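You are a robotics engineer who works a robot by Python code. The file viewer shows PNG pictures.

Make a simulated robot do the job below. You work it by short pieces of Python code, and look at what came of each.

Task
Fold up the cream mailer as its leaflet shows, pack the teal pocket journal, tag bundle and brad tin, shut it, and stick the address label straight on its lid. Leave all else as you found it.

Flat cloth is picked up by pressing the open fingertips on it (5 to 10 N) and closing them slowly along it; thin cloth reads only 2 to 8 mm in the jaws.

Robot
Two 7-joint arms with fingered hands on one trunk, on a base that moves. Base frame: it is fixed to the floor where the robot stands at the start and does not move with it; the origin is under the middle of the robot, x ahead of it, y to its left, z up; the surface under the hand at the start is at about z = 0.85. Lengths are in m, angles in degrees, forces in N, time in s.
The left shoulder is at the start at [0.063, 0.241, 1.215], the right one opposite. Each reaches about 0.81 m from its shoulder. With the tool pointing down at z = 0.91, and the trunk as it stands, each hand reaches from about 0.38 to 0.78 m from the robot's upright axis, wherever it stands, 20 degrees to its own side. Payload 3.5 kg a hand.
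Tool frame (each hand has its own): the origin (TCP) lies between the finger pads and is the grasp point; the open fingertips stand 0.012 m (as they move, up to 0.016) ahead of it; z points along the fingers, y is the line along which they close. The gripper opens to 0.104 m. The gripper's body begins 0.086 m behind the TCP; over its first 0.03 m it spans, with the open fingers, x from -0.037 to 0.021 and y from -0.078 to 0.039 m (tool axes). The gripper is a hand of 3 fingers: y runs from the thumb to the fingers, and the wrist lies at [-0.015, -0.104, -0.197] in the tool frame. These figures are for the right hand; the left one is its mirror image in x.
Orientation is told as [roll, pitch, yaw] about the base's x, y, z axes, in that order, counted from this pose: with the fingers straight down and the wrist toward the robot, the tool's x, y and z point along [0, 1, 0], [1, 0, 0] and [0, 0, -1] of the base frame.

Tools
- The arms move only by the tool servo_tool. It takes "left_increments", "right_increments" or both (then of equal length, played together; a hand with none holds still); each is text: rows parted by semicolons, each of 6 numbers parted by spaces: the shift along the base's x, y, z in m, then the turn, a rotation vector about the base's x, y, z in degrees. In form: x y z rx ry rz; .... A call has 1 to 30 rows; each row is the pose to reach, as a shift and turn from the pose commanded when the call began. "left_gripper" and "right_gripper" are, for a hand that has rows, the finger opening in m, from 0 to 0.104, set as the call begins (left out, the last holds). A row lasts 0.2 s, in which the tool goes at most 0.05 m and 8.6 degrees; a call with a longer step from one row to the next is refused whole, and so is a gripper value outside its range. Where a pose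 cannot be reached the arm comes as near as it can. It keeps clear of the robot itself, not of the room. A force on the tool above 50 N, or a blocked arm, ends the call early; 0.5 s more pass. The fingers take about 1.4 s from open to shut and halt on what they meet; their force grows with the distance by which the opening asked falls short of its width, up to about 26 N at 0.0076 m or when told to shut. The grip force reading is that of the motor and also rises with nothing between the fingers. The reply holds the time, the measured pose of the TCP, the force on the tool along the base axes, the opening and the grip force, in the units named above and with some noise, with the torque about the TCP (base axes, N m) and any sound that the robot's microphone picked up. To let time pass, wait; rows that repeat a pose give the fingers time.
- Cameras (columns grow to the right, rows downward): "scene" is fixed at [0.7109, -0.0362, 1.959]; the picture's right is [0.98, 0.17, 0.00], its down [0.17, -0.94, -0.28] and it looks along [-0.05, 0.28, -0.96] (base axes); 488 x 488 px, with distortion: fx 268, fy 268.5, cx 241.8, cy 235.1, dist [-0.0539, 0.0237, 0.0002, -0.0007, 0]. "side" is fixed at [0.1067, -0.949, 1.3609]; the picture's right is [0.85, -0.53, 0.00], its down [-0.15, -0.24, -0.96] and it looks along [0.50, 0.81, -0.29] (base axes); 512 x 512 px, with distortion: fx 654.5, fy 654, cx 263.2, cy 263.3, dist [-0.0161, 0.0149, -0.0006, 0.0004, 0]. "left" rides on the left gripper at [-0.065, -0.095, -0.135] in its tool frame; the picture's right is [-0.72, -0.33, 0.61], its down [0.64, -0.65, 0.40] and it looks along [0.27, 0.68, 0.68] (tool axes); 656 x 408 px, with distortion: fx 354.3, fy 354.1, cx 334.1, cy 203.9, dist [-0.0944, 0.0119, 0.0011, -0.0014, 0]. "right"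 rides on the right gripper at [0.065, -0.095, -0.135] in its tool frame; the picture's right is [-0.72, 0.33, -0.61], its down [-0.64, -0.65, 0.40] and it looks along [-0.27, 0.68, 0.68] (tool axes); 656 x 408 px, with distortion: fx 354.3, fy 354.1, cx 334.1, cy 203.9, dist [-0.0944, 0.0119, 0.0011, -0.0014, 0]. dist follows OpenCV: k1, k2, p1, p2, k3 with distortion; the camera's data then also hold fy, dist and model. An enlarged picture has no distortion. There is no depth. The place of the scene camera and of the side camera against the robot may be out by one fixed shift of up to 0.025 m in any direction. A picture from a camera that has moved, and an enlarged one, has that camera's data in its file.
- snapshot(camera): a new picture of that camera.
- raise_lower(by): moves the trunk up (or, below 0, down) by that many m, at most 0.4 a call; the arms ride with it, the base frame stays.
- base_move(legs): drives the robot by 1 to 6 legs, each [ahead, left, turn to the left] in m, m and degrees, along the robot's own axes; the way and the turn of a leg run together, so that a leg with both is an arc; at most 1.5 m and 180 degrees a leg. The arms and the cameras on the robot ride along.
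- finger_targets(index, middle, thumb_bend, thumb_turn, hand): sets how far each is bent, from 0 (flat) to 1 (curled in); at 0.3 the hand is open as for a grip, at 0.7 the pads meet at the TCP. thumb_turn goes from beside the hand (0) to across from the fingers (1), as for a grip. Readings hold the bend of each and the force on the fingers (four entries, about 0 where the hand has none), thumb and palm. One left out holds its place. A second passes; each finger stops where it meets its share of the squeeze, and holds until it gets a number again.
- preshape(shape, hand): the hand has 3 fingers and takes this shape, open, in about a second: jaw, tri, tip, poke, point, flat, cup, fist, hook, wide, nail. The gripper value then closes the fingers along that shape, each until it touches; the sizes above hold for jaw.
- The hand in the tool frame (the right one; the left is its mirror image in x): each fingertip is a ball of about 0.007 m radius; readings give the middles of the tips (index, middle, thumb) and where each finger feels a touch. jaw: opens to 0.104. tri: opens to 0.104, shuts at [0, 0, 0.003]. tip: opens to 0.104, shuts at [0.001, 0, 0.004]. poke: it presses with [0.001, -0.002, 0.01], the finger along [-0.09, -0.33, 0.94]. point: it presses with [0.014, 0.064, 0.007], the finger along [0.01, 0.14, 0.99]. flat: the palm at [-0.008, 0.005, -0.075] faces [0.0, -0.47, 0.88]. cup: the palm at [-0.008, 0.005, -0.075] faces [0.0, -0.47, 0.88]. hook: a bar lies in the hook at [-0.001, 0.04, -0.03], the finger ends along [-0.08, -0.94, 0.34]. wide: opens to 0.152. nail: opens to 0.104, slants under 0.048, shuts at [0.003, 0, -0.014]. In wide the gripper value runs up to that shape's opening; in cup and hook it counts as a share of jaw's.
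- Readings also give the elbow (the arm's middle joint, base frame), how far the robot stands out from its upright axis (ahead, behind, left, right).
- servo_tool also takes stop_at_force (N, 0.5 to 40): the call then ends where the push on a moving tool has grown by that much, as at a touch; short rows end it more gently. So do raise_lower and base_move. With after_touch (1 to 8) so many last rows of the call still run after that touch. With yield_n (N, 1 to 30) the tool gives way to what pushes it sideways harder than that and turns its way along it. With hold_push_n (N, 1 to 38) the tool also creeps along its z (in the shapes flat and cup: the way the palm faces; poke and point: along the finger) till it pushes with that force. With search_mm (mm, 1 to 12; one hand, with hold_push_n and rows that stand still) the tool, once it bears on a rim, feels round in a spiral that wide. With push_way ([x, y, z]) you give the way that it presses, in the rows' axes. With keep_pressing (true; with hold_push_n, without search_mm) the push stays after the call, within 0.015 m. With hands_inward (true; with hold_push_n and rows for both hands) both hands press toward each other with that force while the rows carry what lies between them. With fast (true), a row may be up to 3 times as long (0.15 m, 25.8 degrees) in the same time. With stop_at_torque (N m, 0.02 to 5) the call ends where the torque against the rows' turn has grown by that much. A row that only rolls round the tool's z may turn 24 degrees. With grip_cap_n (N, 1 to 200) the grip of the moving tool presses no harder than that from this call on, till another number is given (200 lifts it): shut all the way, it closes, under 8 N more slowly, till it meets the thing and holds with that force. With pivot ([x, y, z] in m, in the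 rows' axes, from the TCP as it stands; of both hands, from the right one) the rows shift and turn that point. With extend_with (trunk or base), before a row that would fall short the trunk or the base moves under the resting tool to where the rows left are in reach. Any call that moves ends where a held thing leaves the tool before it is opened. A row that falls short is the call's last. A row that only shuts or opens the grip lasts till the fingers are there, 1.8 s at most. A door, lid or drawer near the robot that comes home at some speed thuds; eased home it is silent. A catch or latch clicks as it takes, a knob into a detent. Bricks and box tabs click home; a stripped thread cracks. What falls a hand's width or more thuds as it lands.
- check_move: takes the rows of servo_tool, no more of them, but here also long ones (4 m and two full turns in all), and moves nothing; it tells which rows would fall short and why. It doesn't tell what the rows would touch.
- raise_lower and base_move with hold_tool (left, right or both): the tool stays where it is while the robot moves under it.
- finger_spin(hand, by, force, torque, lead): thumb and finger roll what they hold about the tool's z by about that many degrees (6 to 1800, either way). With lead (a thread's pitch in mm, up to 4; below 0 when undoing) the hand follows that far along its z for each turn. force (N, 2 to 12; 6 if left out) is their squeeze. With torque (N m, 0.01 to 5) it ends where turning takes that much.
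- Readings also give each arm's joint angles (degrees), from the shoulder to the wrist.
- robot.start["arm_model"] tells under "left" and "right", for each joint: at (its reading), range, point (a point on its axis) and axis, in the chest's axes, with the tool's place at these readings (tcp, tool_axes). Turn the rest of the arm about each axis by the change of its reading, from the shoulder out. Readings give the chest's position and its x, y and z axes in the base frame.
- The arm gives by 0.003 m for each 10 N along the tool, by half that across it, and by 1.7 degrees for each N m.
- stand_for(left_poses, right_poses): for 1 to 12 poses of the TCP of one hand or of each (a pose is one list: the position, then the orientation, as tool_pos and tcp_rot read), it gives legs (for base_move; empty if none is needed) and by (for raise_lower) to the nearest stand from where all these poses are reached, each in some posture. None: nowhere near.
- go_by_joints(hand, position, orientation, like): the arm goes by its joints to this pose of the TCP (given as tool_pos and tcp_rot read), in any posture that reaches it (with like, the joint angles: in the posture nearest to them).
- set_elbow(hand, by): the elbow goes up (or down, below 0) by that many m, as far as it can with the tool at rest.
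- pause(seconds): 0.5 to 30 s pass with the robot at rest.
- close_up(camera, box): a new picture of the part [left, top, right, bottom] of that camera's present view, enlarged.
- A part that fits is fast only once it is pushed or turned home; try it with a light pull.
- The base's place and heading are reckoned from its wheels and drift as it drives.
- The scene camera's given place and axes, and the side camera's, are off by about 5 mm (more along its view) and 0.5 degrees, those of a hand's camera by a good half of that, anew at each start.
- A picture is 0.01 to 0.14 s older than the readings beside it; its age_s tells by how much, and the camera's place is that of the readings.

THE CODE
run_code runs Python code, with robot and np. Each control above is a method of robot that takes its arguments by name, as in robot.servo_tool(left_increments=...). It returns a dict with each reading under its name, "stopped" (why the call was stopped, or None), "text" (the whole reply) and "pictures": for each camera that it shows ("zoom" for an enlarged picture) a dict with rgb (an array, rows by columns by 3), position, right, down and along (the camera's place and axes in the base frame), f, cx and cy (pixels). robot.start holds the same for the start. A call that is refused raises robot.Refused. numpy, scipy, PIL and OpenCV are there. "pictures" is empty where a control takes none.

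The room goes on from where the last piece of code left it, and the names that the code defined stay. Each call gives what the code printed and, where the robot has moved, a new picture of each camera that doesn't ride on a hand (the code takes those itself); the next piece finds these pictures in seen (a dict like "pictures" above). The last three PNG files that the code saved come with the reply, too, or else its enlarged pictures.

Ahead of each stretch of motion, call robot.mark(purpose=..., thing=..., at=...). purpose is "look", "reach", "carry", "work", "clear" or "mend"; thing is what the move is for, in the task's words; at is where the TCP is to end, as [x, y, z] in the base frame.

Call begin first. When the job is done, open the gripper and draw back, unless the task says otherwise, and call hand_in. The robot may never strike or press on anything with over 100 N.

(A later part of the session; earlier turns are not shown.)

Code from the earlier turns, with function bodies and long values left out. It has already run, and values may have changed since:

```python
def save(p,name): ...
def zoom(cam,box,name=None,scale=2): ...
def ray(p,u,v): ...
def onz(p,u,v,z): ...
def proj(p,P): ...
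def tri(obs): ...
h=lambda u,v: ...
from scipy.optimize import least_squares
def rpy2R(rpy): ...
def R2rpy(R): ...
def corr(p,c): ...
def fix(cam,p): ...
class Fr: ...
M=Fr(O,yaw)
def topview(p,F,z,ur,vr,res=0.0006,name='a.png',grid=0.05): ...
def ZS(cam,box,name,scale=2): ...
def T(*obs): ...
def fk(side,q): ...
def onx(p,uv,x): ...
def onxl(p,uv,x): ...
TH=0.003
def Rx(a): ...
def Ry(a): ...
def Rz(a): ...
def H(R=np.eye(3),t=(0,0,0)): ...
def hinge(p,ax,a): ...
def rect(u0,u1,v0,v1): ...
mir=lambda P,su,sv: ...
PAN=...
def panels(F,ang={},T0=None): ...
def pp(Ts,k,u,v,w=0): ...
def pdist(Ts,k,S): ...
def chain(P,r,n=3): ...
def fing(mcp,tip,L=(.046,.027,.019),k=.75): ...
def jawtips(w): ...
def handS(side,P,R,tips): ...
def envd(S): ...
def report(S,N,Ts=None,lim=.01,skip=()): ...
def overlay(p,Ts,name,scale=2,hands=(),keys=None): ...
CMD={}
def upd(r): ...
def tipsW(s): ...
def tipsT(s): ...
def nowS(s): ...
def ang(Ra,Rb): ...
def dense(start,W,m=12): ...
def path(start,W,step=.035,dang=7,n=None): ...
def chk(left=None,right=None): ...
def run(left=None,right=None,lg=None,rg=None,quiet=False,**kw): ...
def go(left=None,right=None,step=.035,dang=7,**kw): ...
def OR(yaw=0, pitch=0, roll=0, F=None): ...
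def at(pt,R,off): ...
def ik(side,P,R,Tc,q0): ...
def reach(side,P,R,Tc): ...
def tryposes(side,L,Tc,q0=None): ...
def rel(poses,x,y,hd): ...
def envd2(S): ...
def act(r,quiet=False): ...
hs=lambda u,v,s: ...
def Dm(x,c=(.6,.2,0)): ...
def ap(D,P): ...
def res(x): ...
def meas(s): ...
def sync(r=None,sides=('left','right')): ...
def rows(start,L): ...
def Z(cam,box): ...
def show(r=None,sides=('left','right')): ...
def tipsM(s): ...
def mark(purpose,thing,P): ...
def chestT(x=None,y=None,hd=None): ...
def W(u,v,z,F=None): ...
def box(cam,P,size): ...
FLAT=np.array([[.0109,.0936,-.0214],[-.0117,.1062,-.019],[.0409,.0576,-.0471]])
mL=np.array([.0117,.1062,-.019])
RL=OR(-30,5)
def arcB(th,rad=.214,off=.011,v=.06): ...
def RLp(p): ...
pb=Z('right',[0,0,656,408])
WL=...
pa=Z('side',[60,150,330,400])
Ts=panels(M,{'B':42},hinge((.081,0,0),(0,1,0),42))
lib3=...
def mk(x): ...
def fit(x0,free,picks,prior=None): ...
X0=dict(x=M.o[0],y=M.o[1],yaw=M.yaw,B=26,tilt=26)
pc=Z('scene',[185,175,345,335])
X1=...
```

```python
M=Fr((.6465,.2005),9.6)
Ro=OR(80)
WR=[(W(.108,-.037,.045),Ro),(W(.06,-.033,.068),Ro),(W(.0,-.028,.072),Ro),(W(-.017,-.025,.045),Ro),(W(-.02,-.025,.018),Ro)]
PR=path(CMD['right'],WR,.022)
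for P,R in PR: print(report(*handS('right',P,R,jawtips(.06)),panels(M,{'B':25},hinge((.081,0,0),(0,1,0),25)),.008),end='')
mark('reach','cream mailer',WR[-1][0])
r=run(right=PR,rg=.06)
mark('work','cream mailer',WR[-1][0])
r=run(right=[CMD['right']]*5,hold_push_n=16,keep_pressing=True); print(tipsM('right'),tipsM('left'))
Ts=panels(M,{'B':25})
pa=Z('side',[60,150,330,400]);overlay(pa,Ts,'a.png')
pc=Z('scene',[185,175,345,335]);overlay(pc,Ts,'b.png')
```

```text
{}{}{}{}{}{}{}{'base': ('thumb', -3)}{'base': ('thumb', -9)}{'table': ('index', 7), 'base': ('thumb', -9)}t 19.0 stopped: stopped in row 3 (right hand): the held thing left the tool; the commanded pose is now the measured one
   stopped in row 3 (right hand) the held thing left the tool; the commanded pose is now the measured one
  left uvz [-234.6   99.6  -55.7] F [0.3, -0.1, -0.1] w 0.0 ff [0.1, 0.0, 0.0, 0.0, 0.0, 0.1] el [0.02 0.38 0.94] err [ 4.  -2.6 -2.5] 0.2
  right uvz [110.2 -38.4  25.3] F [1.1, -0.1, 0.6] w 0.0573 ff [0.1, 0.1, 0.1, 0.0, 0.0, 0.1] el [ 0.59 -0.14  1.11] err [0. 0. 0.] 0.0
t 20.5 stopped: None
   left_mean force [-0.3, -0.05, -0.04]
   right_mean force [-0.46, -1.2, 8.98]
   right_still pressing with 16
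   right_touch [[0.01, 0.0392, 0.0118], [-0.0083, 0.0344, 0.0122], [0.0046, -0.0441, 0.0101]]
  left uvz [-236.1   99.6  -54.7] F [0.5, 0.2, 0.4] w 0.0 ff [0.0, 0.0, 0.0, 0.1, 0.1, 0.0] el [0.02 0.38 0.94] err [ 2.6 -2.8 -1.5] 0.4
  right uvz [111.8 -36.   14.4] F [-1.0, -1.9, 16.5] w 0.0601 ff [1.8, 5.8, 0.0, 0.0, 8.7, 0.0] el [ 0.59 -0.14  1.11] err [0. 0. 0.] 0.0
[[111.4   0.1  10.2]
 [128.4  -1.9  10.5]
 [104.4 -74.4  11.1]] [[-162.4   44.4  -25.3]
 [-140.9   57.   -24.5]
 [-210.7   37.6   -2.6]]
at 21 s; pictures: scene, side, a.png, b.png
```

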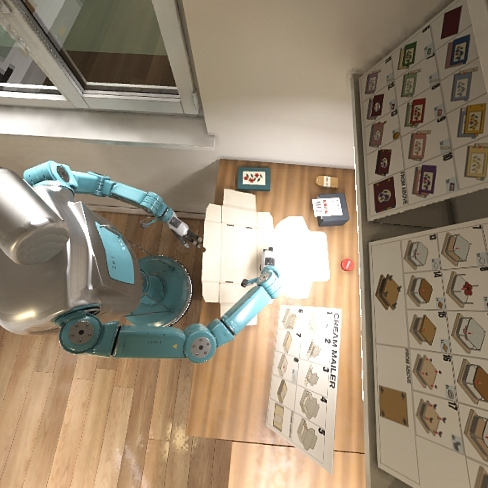

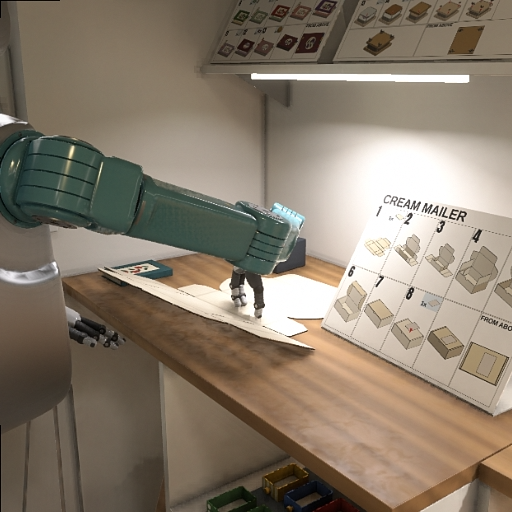

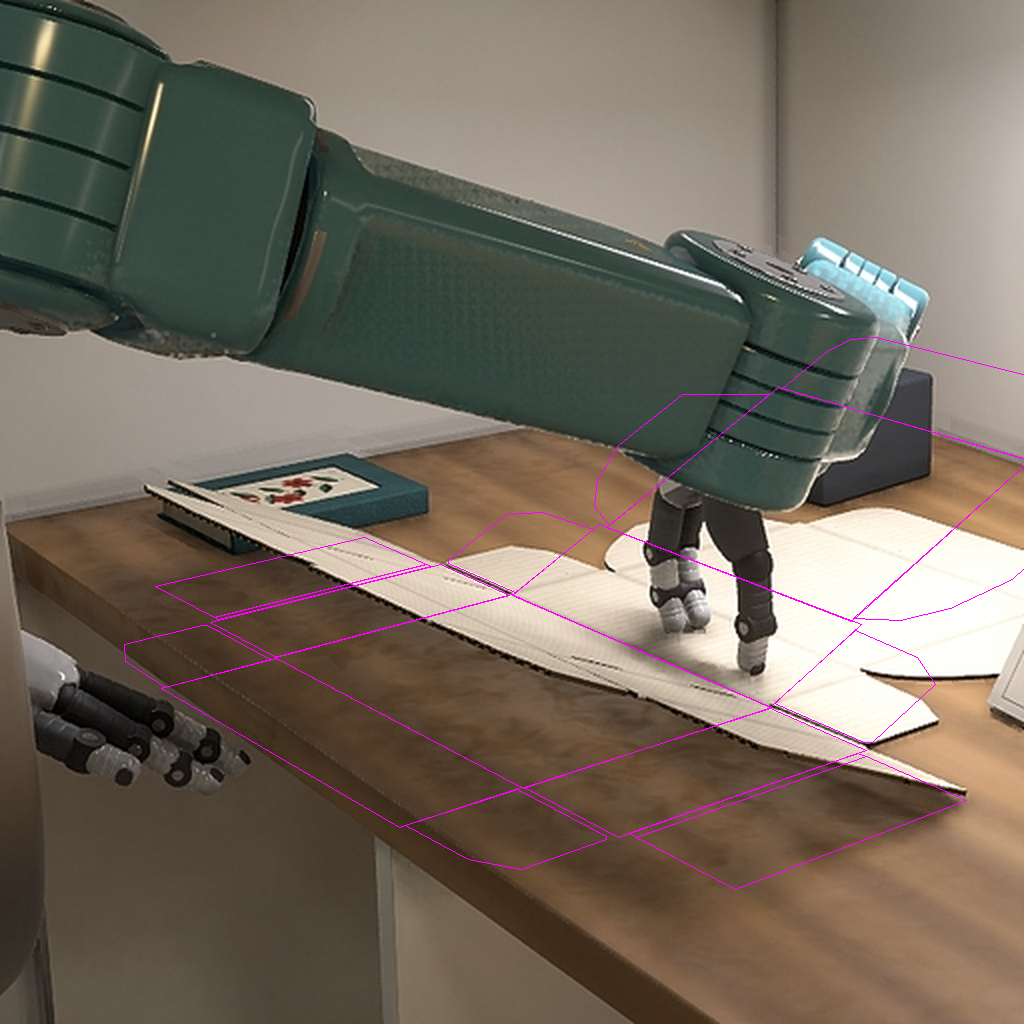

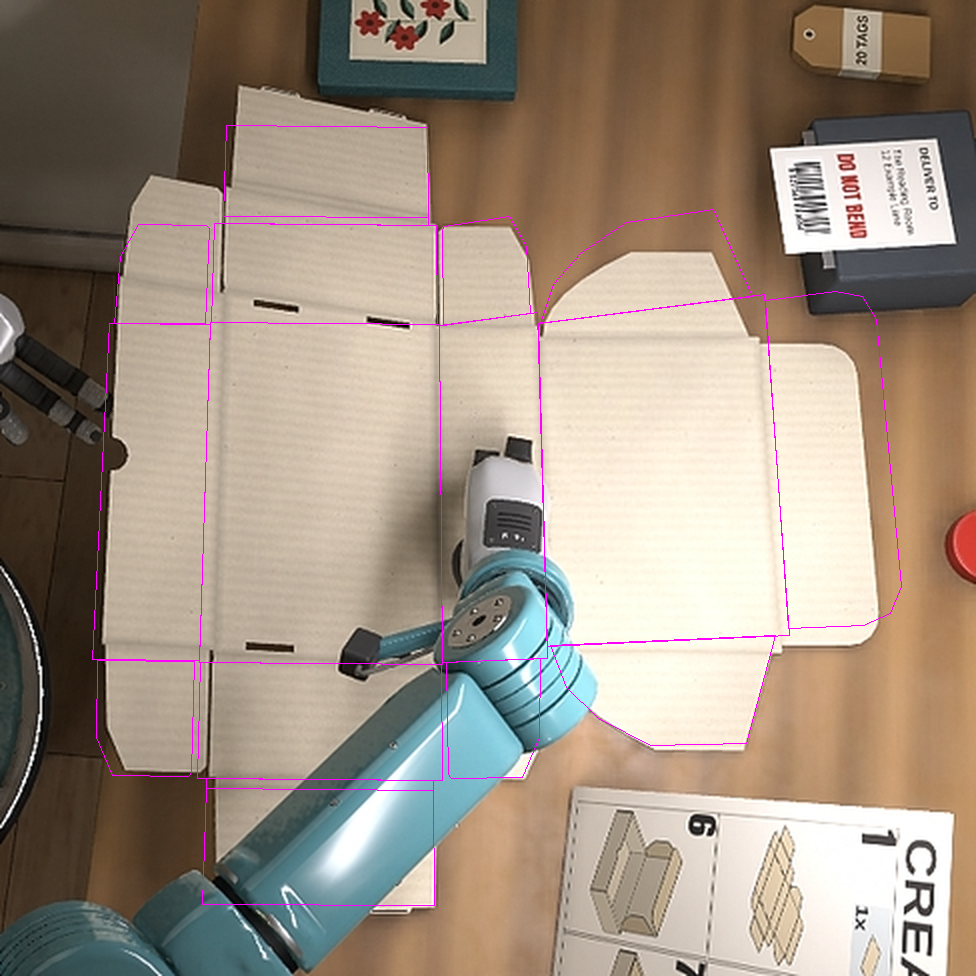

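```python
_run=run
def run(*a,ok=False,**kw):
    r=_run(*a,**kw)
    if r['stopped'] and not ok and 'stop_at_force' not in kw: raise RuntimeError('stopped: '+str(r['stopped']))
    return r
WR=[(W(.106,-.036,.045),Ro),(W(.06,-.033,.068),Ro),(W(.0,-.028,.072),Ro),(W(-.017,-.025,.045),Ro),(W(-.02,-.025,.018),Ro)]
PR=path(CMD['right'],WR,.022)
mark('reach','cream mailer',WR[-1][0])
r=run(right=PR,rg=.066)
mark('work','cream mailer',WR[-1][0])
r=run(right=[CMD['right']]*4,hold_push_n=16,keep_pressing=True); print(tipsM('right'),tipsM('left'))
Ts=panels(M,{'B':25})
pa=Z('side',[60,150,330,400]);overlay(pa,Ts,'a.png')
pc=Z('scene',[185,175,345,335]);overlay(pc,Ts,'b.png')
```

```text
t 23.0 stopped: None
   right_touch [[0.0098, 0.0428, 0.0116], [-0.0099, 0.0377, 0.0118], [0.0037, -0.0459, 0.0111]]
  left uvz [-236.   100.5  -55.7] F [-1.4, -0.3, -0.5] w 0.0 ff [0.0, 0.0, 0.1, 0.1, 0.0, 0.1] el [0.02 0.38 0.94] err [ 2.5 -2.  -2.5] 0.4
  right uvz [-20.7 -26.4  13.5] F [-1.2, -1.8, 11.6] w 0.0658 ff [3.0, 4.9, 0.0, 0.1, 3.5, 0.0] el [ 0.58 -0.21  1.1 ] err [-0.4 -1.5 -4.5] 0.3
t 24.3 stopped: None
   left_mean force [0.0, -0.19, -0.03]
   right_mean force [-0.23, -0.91, 14.75]
   right_still pressing with 16
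   right_touch [[0.0104, 0.0428, 0.0116], [-0.0091, 0.0385, 0.0112], [0.0037, -0.0458, 0.0114]]
  left uvz [-236.2  100.5  -55.9] F [-0.2, -0.1, -0.6] w 0.0 ff [0.0, 0.0, 0.0, 0.0, 0.0, 0.0] el [0.02 0.38 0.94] err [ 2.3 -2.  -2.7] 0.4
  right uvz [-20.4 -26.1  13.1] F [-0.1, -1.8, 15.2] w 0.0649 ff [3.1, 8.6, 0.0, 0.0, 3.7, 0.0] el [ 0.58 -0.21  1.09] err [0. 0. 0.] 0.0
[[-19.2  14.6   9.4]
 [ -2.3  10.5  10.7]
 [-27.2 -66.2   9.9]] [[-162.5   45.2  -26.5]
 [-141.    57.8  -25.7]
 [-210.9   38.4   -3.8]]
at 24 s; pictures: scene, side, a.png, b.png
```

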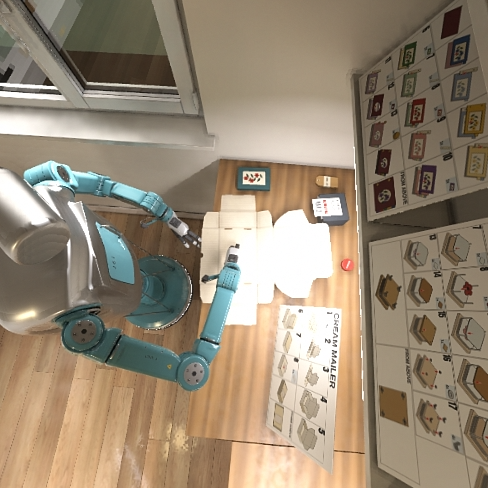

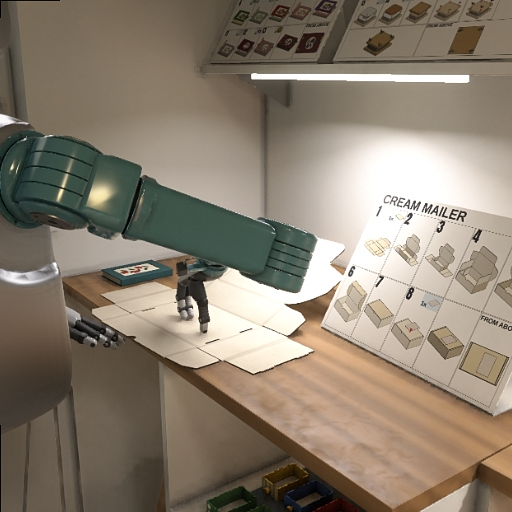

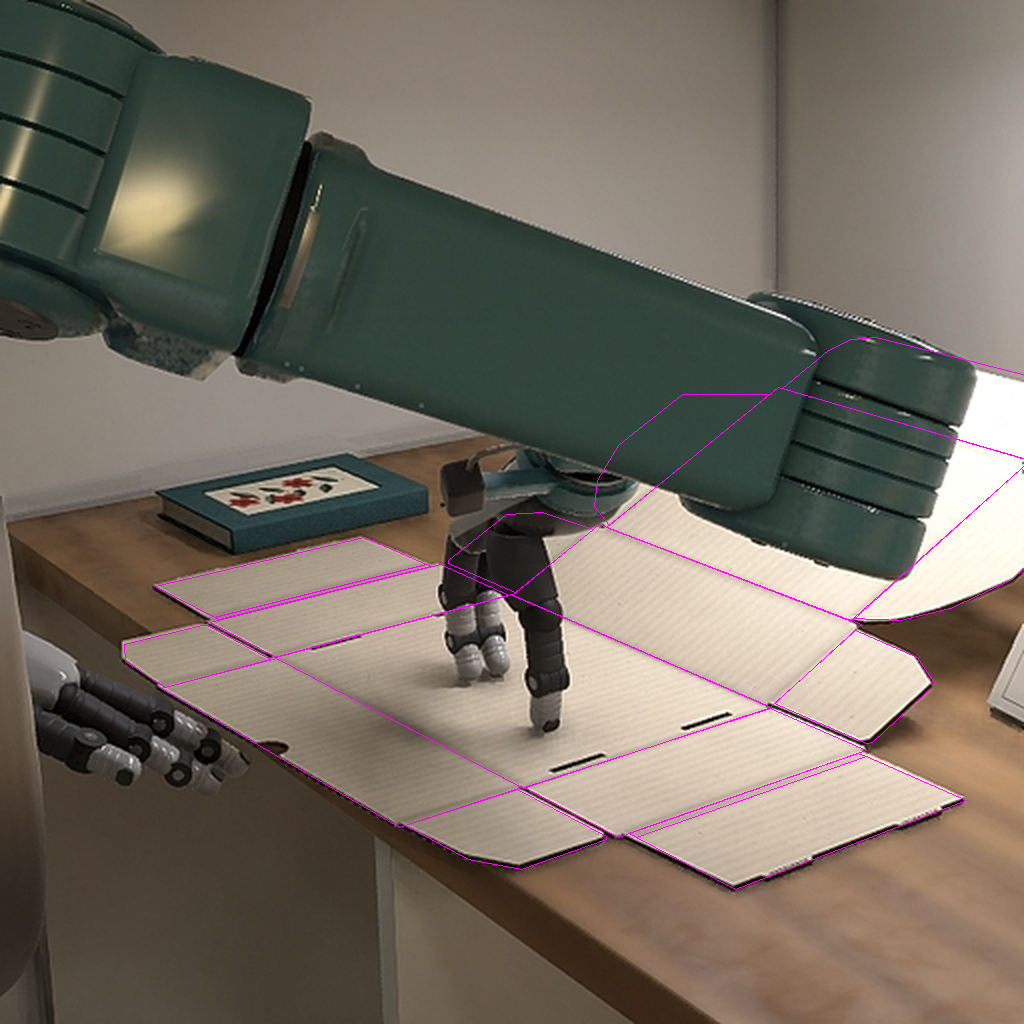

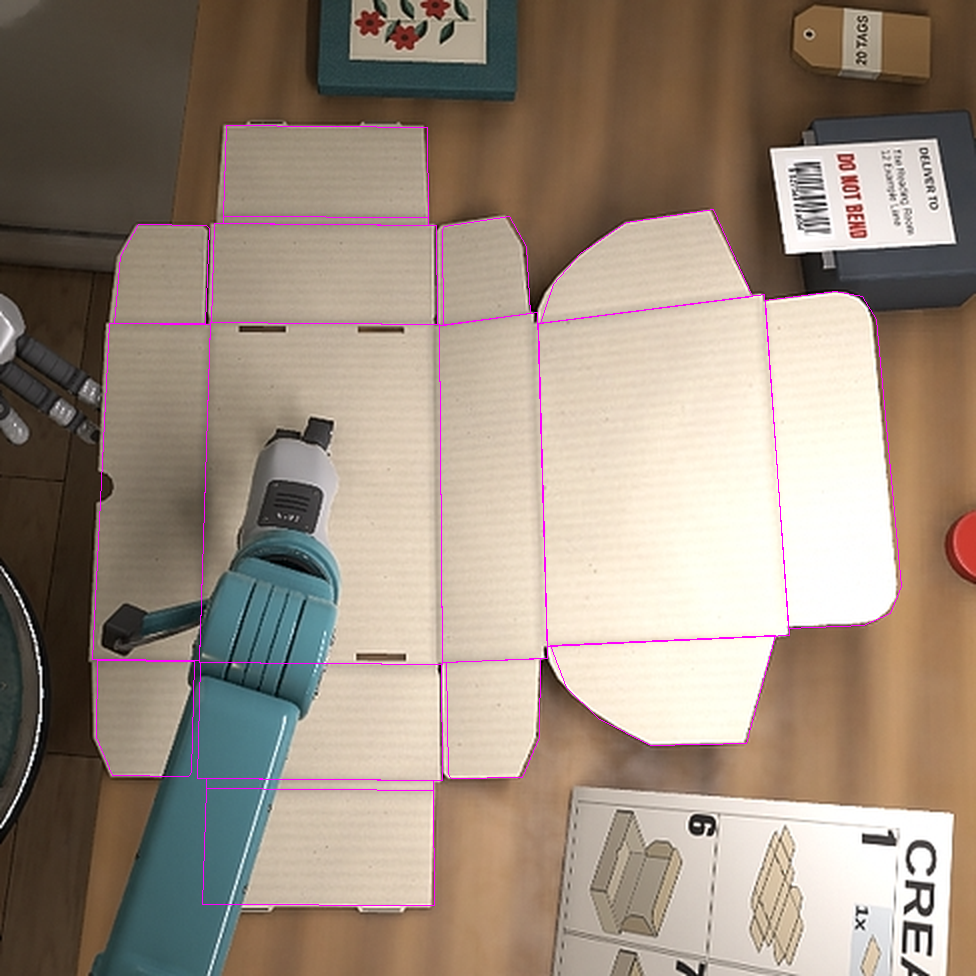

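```python
M=Fr((.6452,.2003),9.6)
for a in(110,115,120,125): print(a,report(*nowS('right'),panels(M,{'B':25,'F':a}),.03,skip=('table','base')))
pb=Z('right',[0,0,656,408]);overlay(pb,panels(M,{'B':25}),'a.png',scale=1.3,keys=['base'])
pb=Z('left',[150,0,656,300]);overlay(pb,panels(M,{'B':25}),'b.png',scale=1.3,keys=['F'],hands=[nowS('right')[0]])
```

```text
110 {'F': ('thumb', 10)}
115 {'F': ('thumb', 5)}
120 {'F': ('thumb', 0)}
125 {'F': ('thumb', -4)}
at 24 s; pictures: a.png, b.png
```

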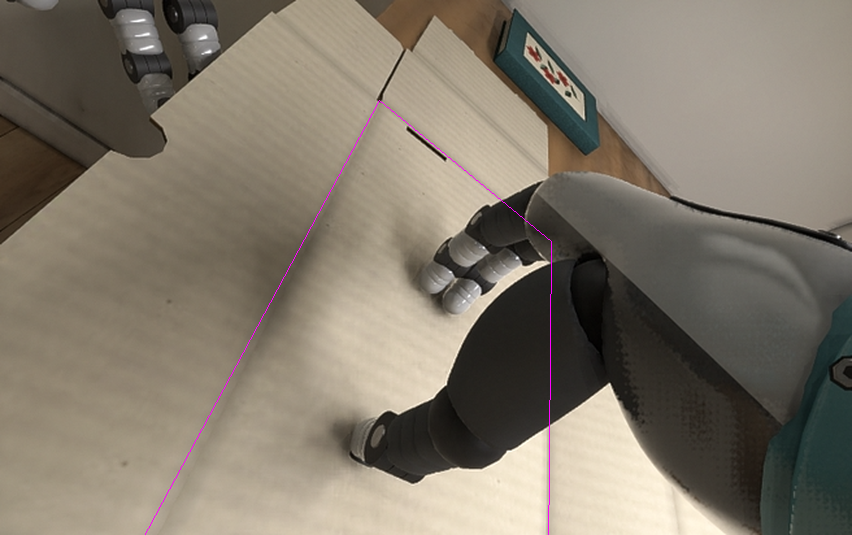

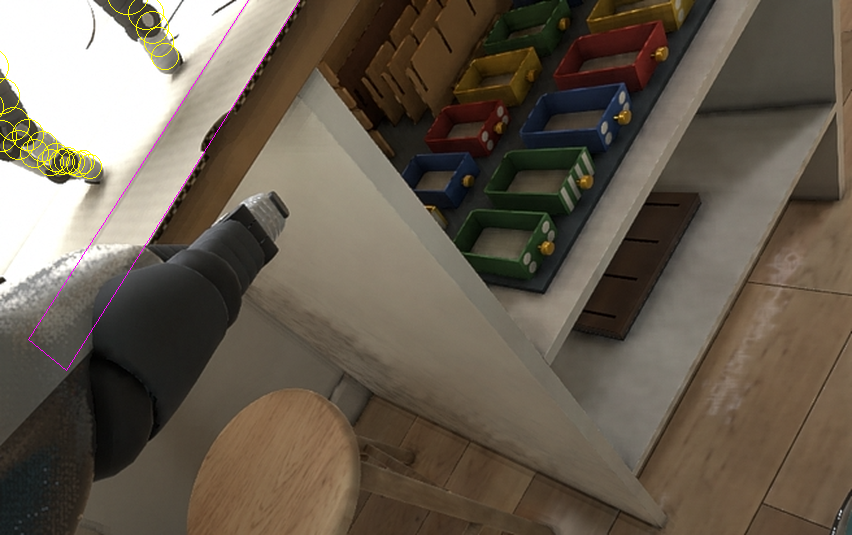

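```python
sync(sides=['left'])
def arcF(th,rad=.055,off=.009,v=.055):
    a=np.radians(th);return W(-.081-rad*np.cos(a)-off*np.sin(a),v,.0015+rad*np.sin(a)-off*np.cos(a))
WL=[at(arcF(t,off=o),OR(-30,p),mL) for t,o,p in((3,.018,5),(15,.015,5),(30,.012,5),(50,.0095,5),(70,.009,4),(90,.009,2),(105,.009,0),(116,.009,0))]
PL=path(CMD['left'],WL,.011)
print(len(PL),chk(left=PL))
def hh(Sa,Sb):
    d=np.linalg.norm(Sa[0][:,None,:3]-Sb[0][None,:,:3],axis=2)-Sa[0][:,None,3]-Sb[0][None,:,3];i,j=np.unravel_index(d.argmin(),d.shape);return round(d.min()*1000),str(Sa[1][i]),str(Sb[1][j])
print(hh(handS('left',*WL[-1],FLAT),nowS('right')))
mark('work','cream mailer',WL[-1][0])
r=run(left=PL); print(tipsM('left'),tipsM('right'))
Ts=panels(M,{'B':25,'F':113})
pa=Z('side',[60,200,330,400]);overlay(pa,Ts,'a.png',keys=['F','eFL','eFR','base','SR','IR'])
```

```text
13 every row is in reach
left fingertips at the last pose, as now bent (base frame): [[0.554, 0.218, 0.907], [0.573, 0.234, 0.906], [0.509, 0.205, 0.934]]
(41, 'middle', 'index')
t 27.4 stopped: None
   left_touch [None, [0.0144, 0.117, -0.0215], None]
   right_still pressing with 16
   right_touch [[0.0105, 0.0413, 0.0115], [-0.0075, 0.0396, 0.0126], [0.0041, -0.0451, 0.0109]]
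  left uvz [-161.7   98.7   37.9] F [-4.3, -2.1, 0.2] w 0.0 ff [0.0, 4.7, 0.1, 0.0, 0.0, 0.2] el [0.14 0.38 0.96] err [1.  0.9 2. ] 0.4
  right uvz [-19.  -25.1  13.2] F [2.4, -0.2, 14.8] w 0.064 ff [2.3, 5.9, 0.1, 0.0, 6.6, 0.0] el [ 0.58 -0.22  1.1 ] err [-0.   1.   0.1] 0.4
[[ -86.    42.1   58.7]
 [ -63.5   53.8   59.5]
 [-132.3   34.5   85.1]] [[-18.1  13.6   9.8]
 [ -0.7  12.3   9.5]
 [-26.2 -63.9   9.8]]
at 27 s; pictures: scene, side, a.png
```

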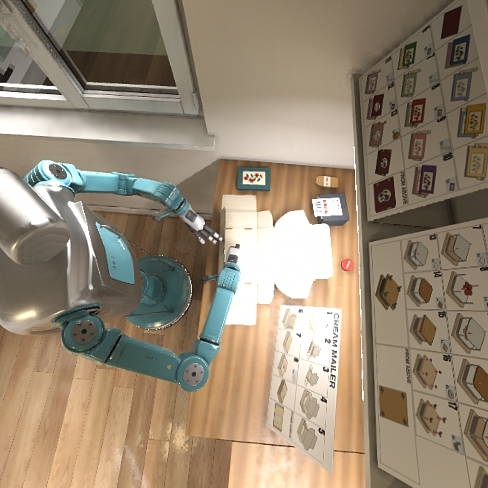

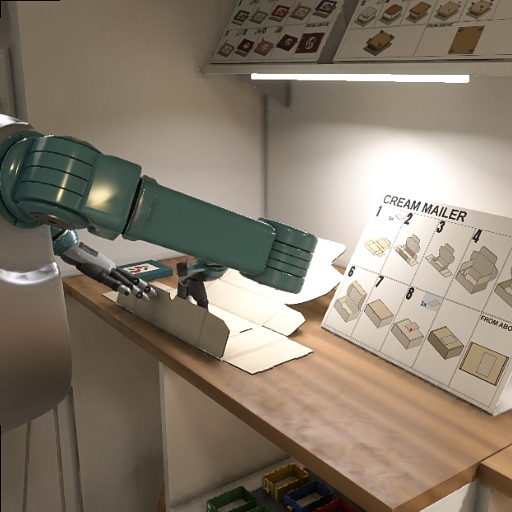

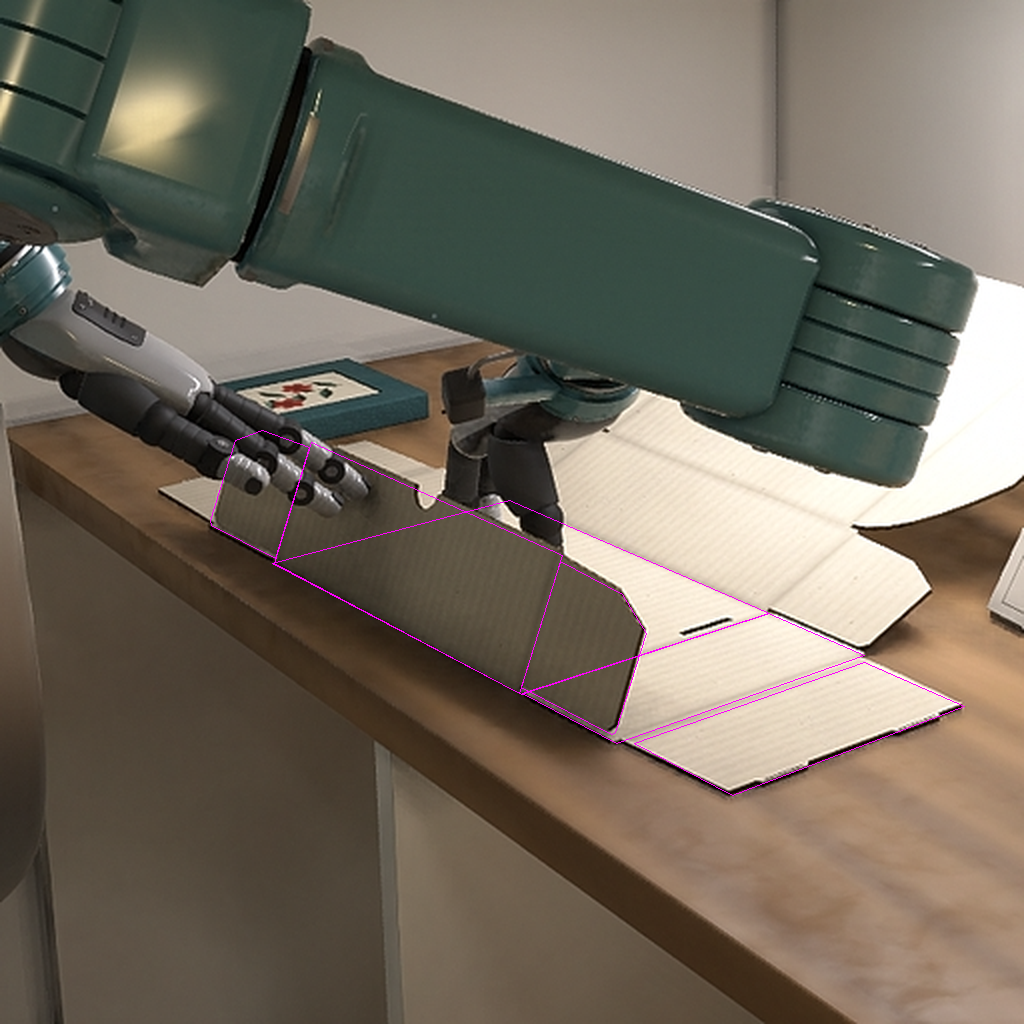

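```python
WL=[at(arcF(95,rad=.058),OR(-30,0),mL),at(arcF(68,rad=.06),OR(-30,0),mL)]
mark('clear','cream mailer',WL[-1][0])
r=go(left=WL,step=.014); print(tipsM('left'))
Ts=panels(M,{'B':25,'F':85})
pa=Z('side',[60,200,330,400]);overlay(pa,Ts,'a.png',keys=['F','eFL','eFR','base','SR','IR'])
```

```text
t 29.2 stopped: None
   right_still pressing with 16
   right_touch [[0.011, 0.041, 0.011], [-0.0076, 0.04, 0.0111], [0.0038, -0.0455, 0.0108]]
  left uvz [-209.4   98.3   36.2] F [0.4, 0.2, -0.4] w 0.0 ff [0.1, 0.0, 0.0, 0.1, 0.1, 0.0] el [0.1  0.39 0.95] err [0.2 0.4 1.4] 0.3
  right uvz [-19.1 -25.1  13. ] F [0.6, -0.9, 15.7] w 0.0636 ff [5.2, 4.0, 0.0, 0.0, 6.6, 0.0] el [ 0.58 -0.22  1.1 ] err [-0.1  1.  -0.1] 0.3
[[-133.4   42.3   57.1]
 [-112.1   55.    55.3]
 [-179.7   34.4   83.4]]
at 29 s; pictures: scene, side, a.png
```

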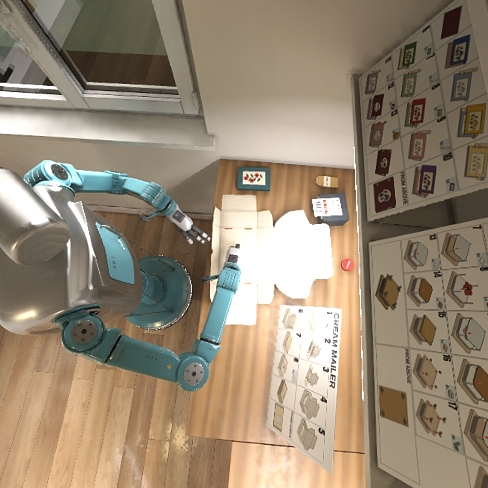

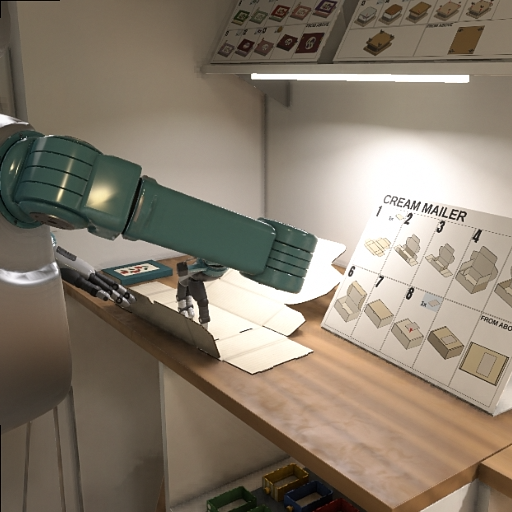

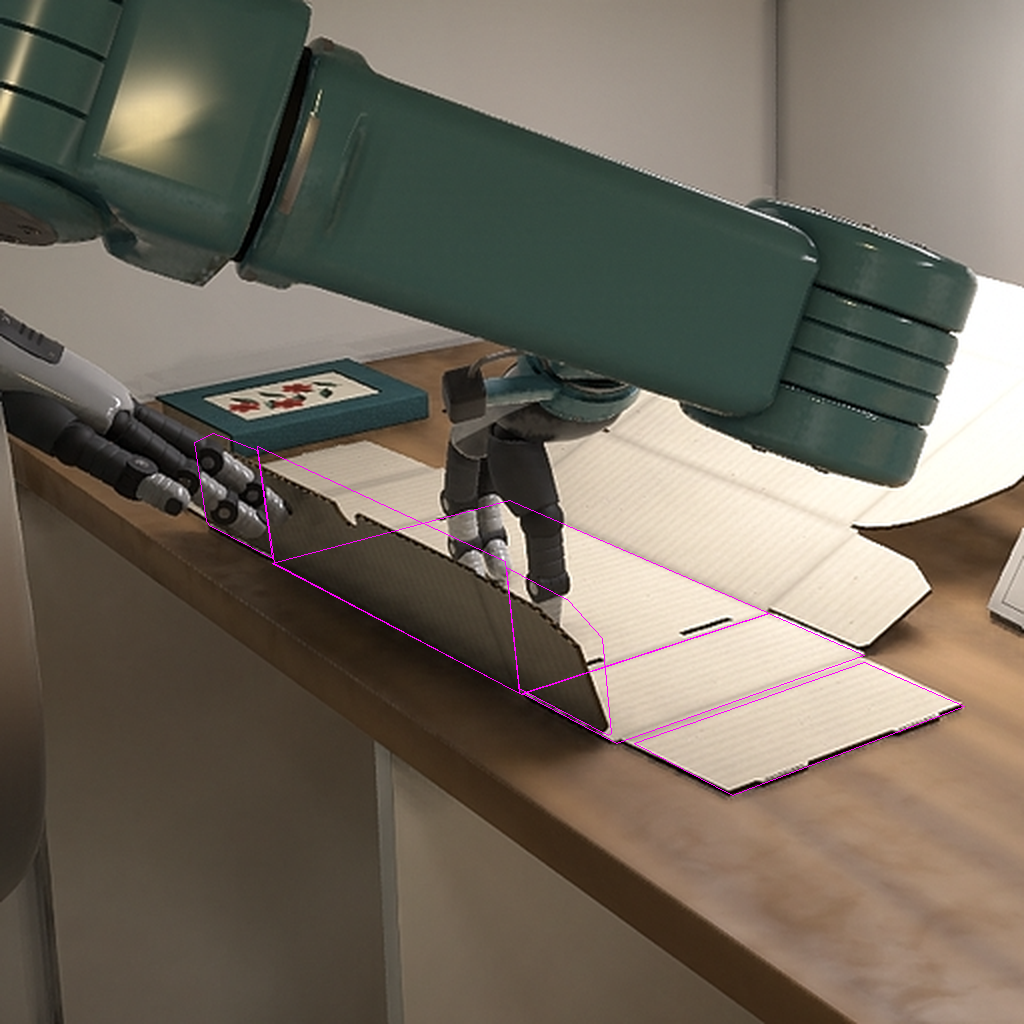

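```python
X=dict(x=M.o[0],y=M.o[1],yaw=M.yaw,B=25,F=70)
pb=ZS('side',[140,295,240,375],'a.png')
pc=ZS('right',[0,0,330,205],'b.png',1.5)
for a in (66,70,74): print(a,report(*nowS('left'),panels(M,{'F':a}),.02),(proj(pb,pp(panels(M,{'F':a}),'eFR',-.135,-.1925))*2+.5))
```

```text
66 {'F': ('middle', -2)} [[726.0441 547.4985]]
70 {'F': ('middle', 2)} [[742.3886 534.5342]]
74 {'F': ('middle', 7)} [[759.1299 522.8223]]
at 29 s; pictures: a.png, b.png
```

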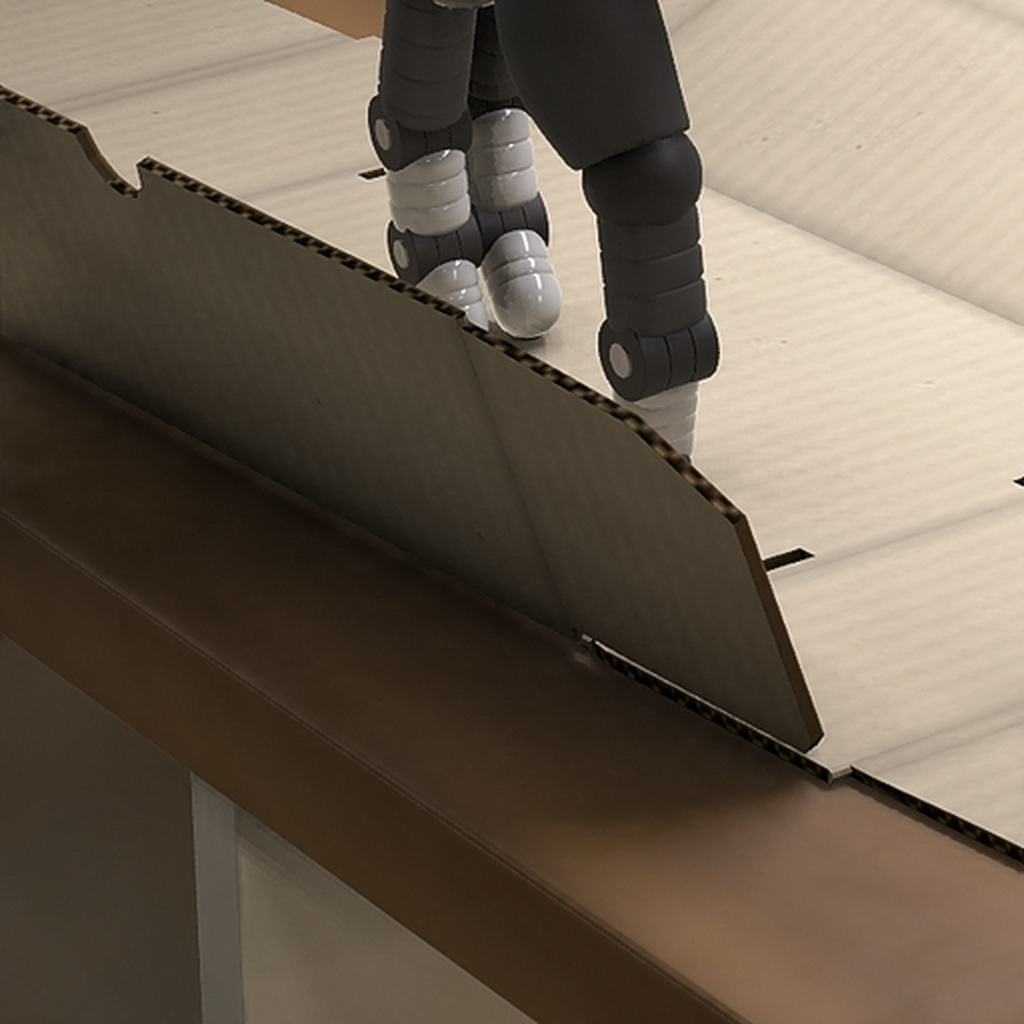

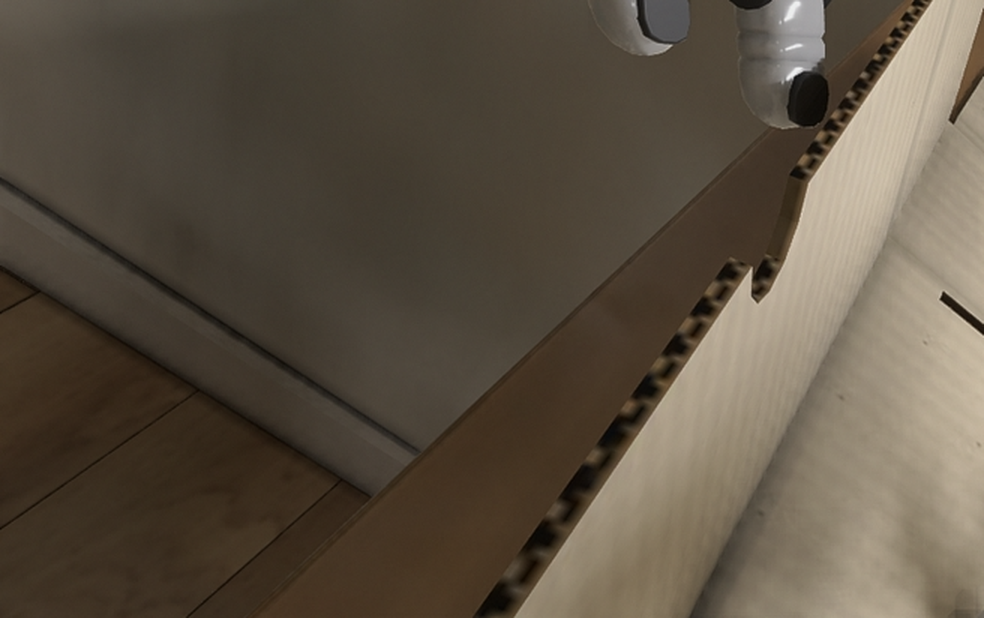

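```python
def press(s,F,n=3,**kw):
    r=run(**{s:[CMD[s]]*n},hold_push_n=F,keep_pressing=True,**kw)
    P,R=meas(s);CMD[s]=(P+R[:,2]*.00028*F,R);return r
P,R=meas('right');CMD['right']=(P+R[:,2]*.0045,R)
WR=[(W(-.015,-.02,.026),Ro),(W(.008,-.005,.028),Ro),(W(.015,0,.014),Ro)]
mark('reach','cream mailer',WR[-1][0])
r=go(right=WR,step=.012,rg=.07)
r=press('right',16);print(tipsM('right'))
print(report(*nowS('right'),panels(M,{'B':25,'F':140}),.03,skip=('table','base')))
WL=[at(arcF(t,rad=rd,off=o),OR(-30,p),mL) for t,rd,o,p in((90,.057,.009,0),(110,.055,.009,0),(128,.054,.0085,0),(141,.054,.008,0))]
PL=path(CMD['left'],WL,.011)
print(hh(handS('left',*WL[-1],FLAT),nowS('right')),report(*handS('left',*WL[-1],FLAT),panels(M,{'F':140}),.01))
mark('work','cream mailer',WL[-1][0])
r=run(left=PL); print(tipsM('left'))
pa=Z('side',[100,260,280,390]);overlay(pa,panels(M,{'B':25,'F':139}),'a.png',keys=['F','eFL','eFR','base','SR','IR'])
```

```text
t 30.9 stopped: None
   right_touch [[0.0104, 0.0439, 0.011], [-0.0099, 0.04, 0.0109], None]
  left uvz [-208.6   97.3   37. ] F [0.1, -0.8, -0.6] w 0.0 ff [0.0, 0.0, 0.0, 0.0, 0.0, 0.0] el [0.1  0.39 0.95] err [ 1.1 -0.5  2.2] 0.3
  right uvz [13.6 -2.4 13.8] F [-1.1, -1.3, 5.6] w 0.0684 ff [1.2, 4.9, 0.0, 0.1, 0.1, 0.0] el [ 0.58 -0.18  1.09] err [-1.  -2.6 -0.2] 0.1
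t 32.0 stopped: None
   left_mean force [0.08, -0.28, -0.07]
   right_mean force [-1.88, -2.35, 13.35]
   right_still pressing with 16
   right_touch [[0.0101, 0.0451, 0.0106], [-0.0094, 0.0395, 0.0117], [0.004, -0.047, 0.0105]]
  left uvz [-207.8   96.3   36.5] F [0.3, 0.6, 0.5] w 0.0 ff [0.0, 0.0, 0.0, 0.0, 0.1, 0.1] el [0.1  0.39 0.95] err [ 2.1 -1.3  1.7] 0.3
  right uvz [13.5 -2.2 13.6] F [-2.7, -2.8, 15.4] w 0.0683 ff [1.4, 8.6, 0.1, 0.0, 5.4, 0.0] el [ 0.58 -0.18  1.09] err [0. 0. 0.] 0.0
[[ 15.2  40.5  10.1]
 [ 31.8  35.7  11.5]
 [  6.  -44.1  10.3]]
{'F': ('thumb', 17)}
(44, 'middle', 'index') {'F': ('middle', -1)}
t 33.9 stopped: None
   left_touch [None, [0.0128, 0.112, -0.017], None]
   right_still pressing with 16
   right_touch [[0.0102, 0.0395, 0.0126], [-0.0077, 0.0405, 0.0126], [0.0042, -0.0456, 0.0126]]
  left uvz [-142.2   98.2   23.8] F [-5.8, -0.6, 2.6] w 0.0 ff [0.1, 5.4, 0.1, 0.0, 0.0, 0.0] el [0.15 0.39 0.96] err [-0.4  0.2  1.1] 1.0
  right uvz [14.  -0.2 13.9] F [0.6, -1.4, 14.3] w 0.065 ff [4.2, 3.0, 0.0, 0.0, 7.4, 0.0] el [ 0.59 -0.18  1.09] err [0.2 2.  4.8] 0.4
[[ -67.9   42.4   45.9]
 [ -47.3   53.1   43.8]
 [-113.8   34.2   71.8]]
at 34 s; pictures: scene, side, a.png
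```

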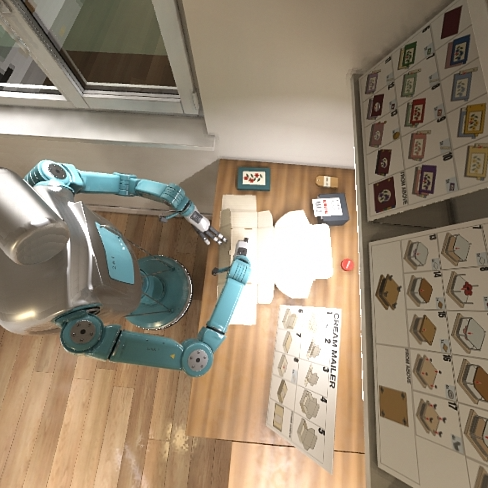

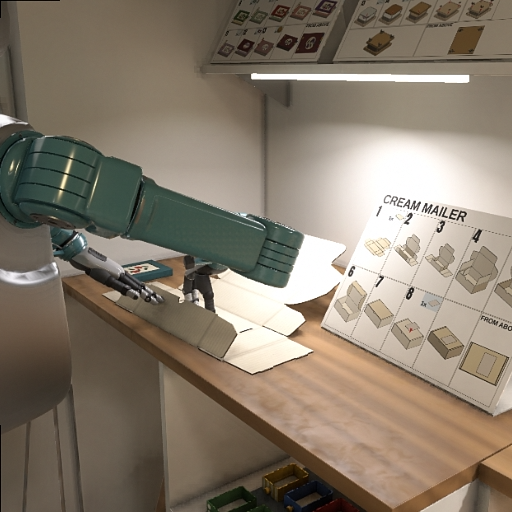

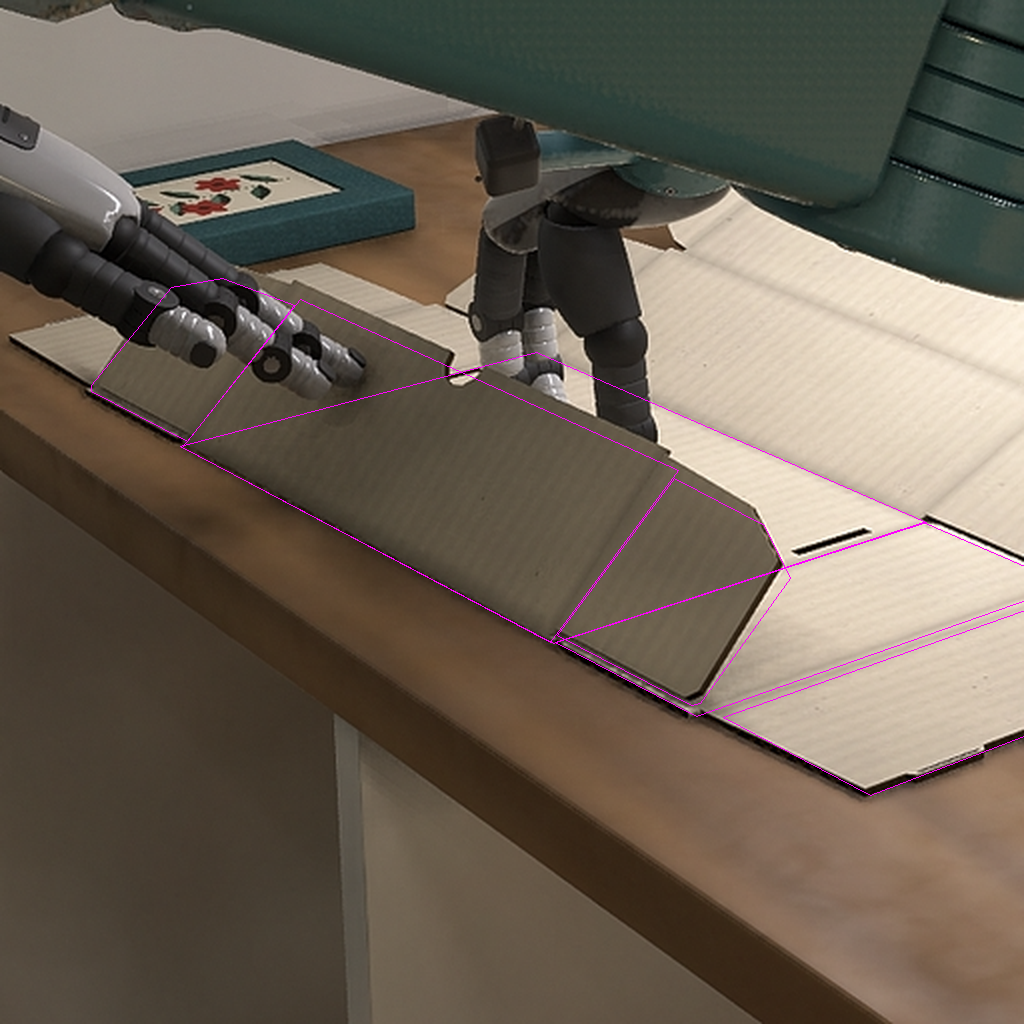

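```python
for k,(par,p,ax,poly) in list(PAN.items()):
    if par: PAN[k]=(par,(p[0],p[1],TH/2),ax,poly)
X=dict(x=M.o[0],y=M.o[1],yaw=M.yaw,B=25,F=136)
pk=[(pa,(780,563),2,'eFR',(-.135,-.1925,-.0015)),(pa,(669,448),2,'F',(-.152,-.1175,-.0015)),(pa,(293,281),2,'F',(-.152,.1175,-.0015)),(pa,(753,506),2,'eFR',(-.147,-.168,-.0015)),(pa,(866,789),2,'IR',(-.074,-.2715,.0015)),(pa,(10,338),2,'IL',(-.074,.2715,.0015)),(pa,(924,517),2,'base',(.081,-.119,.0015))]
X=fit(X,['x','y','F'],pk)
fit(X,['F'],[(pb,(736,518),2,'eFR',(-.135,-.1925,-.0015)),(pb,(150,160),2,'F',(-.152,-.0115,.0015))])
```

```text
{'x': 0.6467, 'y': 0.2023, 'F': 135.3} [ 1. -2. -2.  4. -4.  2.  0.  1.  6. -2. -6. -3.  3. -1.]
{'F': 71.8} [3. 7. 0. 0.]
at 34 s; pictures: none, as the robot has not moved
```

```python
M=Fr((.6458,.2012),9.6)
WL=[at(arcF(115,rad=.058),OR(-30,0),mL),at(arcF(92,rad=.062),OR(-30,0),mL),at(arcF(76,rad=.07),OR(-30,0),mL)]
mark('clear','cream mailer',WL[-1][0])
r=go(left=WL,step=.016); print(tipsM('left'))
pa=Z('side',[100,260,280,390]);overlay(pa,panels(M,{'B':25,'F':88}),'a.png',keys=['F','eFL','eFR','base','SR','IR'])
```

```text
t 35.3 stopped: None
   right_still pressing with 16
   right_touch [[0.0101, 0.0421, 0.0115], [-0.0088, 0.0397, 0.0112], [0.0042, -0.0457, 0.0113]]
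  left uvz [-204.2   98.9   47.1] F [-0.4, 0.1, 0.1] w 0.0 ff [0.0, 0.1, 0.1, 0.0, 0.0, 0.0] el [0.11 0.39 0.95] err [ 0.1  1.  -1.1] 0.3
  right uvz [13.7 -0.4 14. ] F [-1.2, -0.1, 15.5] w 0.0668 ff [4.5, 3.2, 0.0, 0.0, 8.2, 0.0] el [ 0.59 -0.18  1.09] err [0.5 2.7 4.9] 0.4
[[-129.1   43.7   68.1]
 [-106.2   55.2   68. ]
 [-174.7   35.    94.5]]
at 35 s; pictures: scene, side, a.png
```

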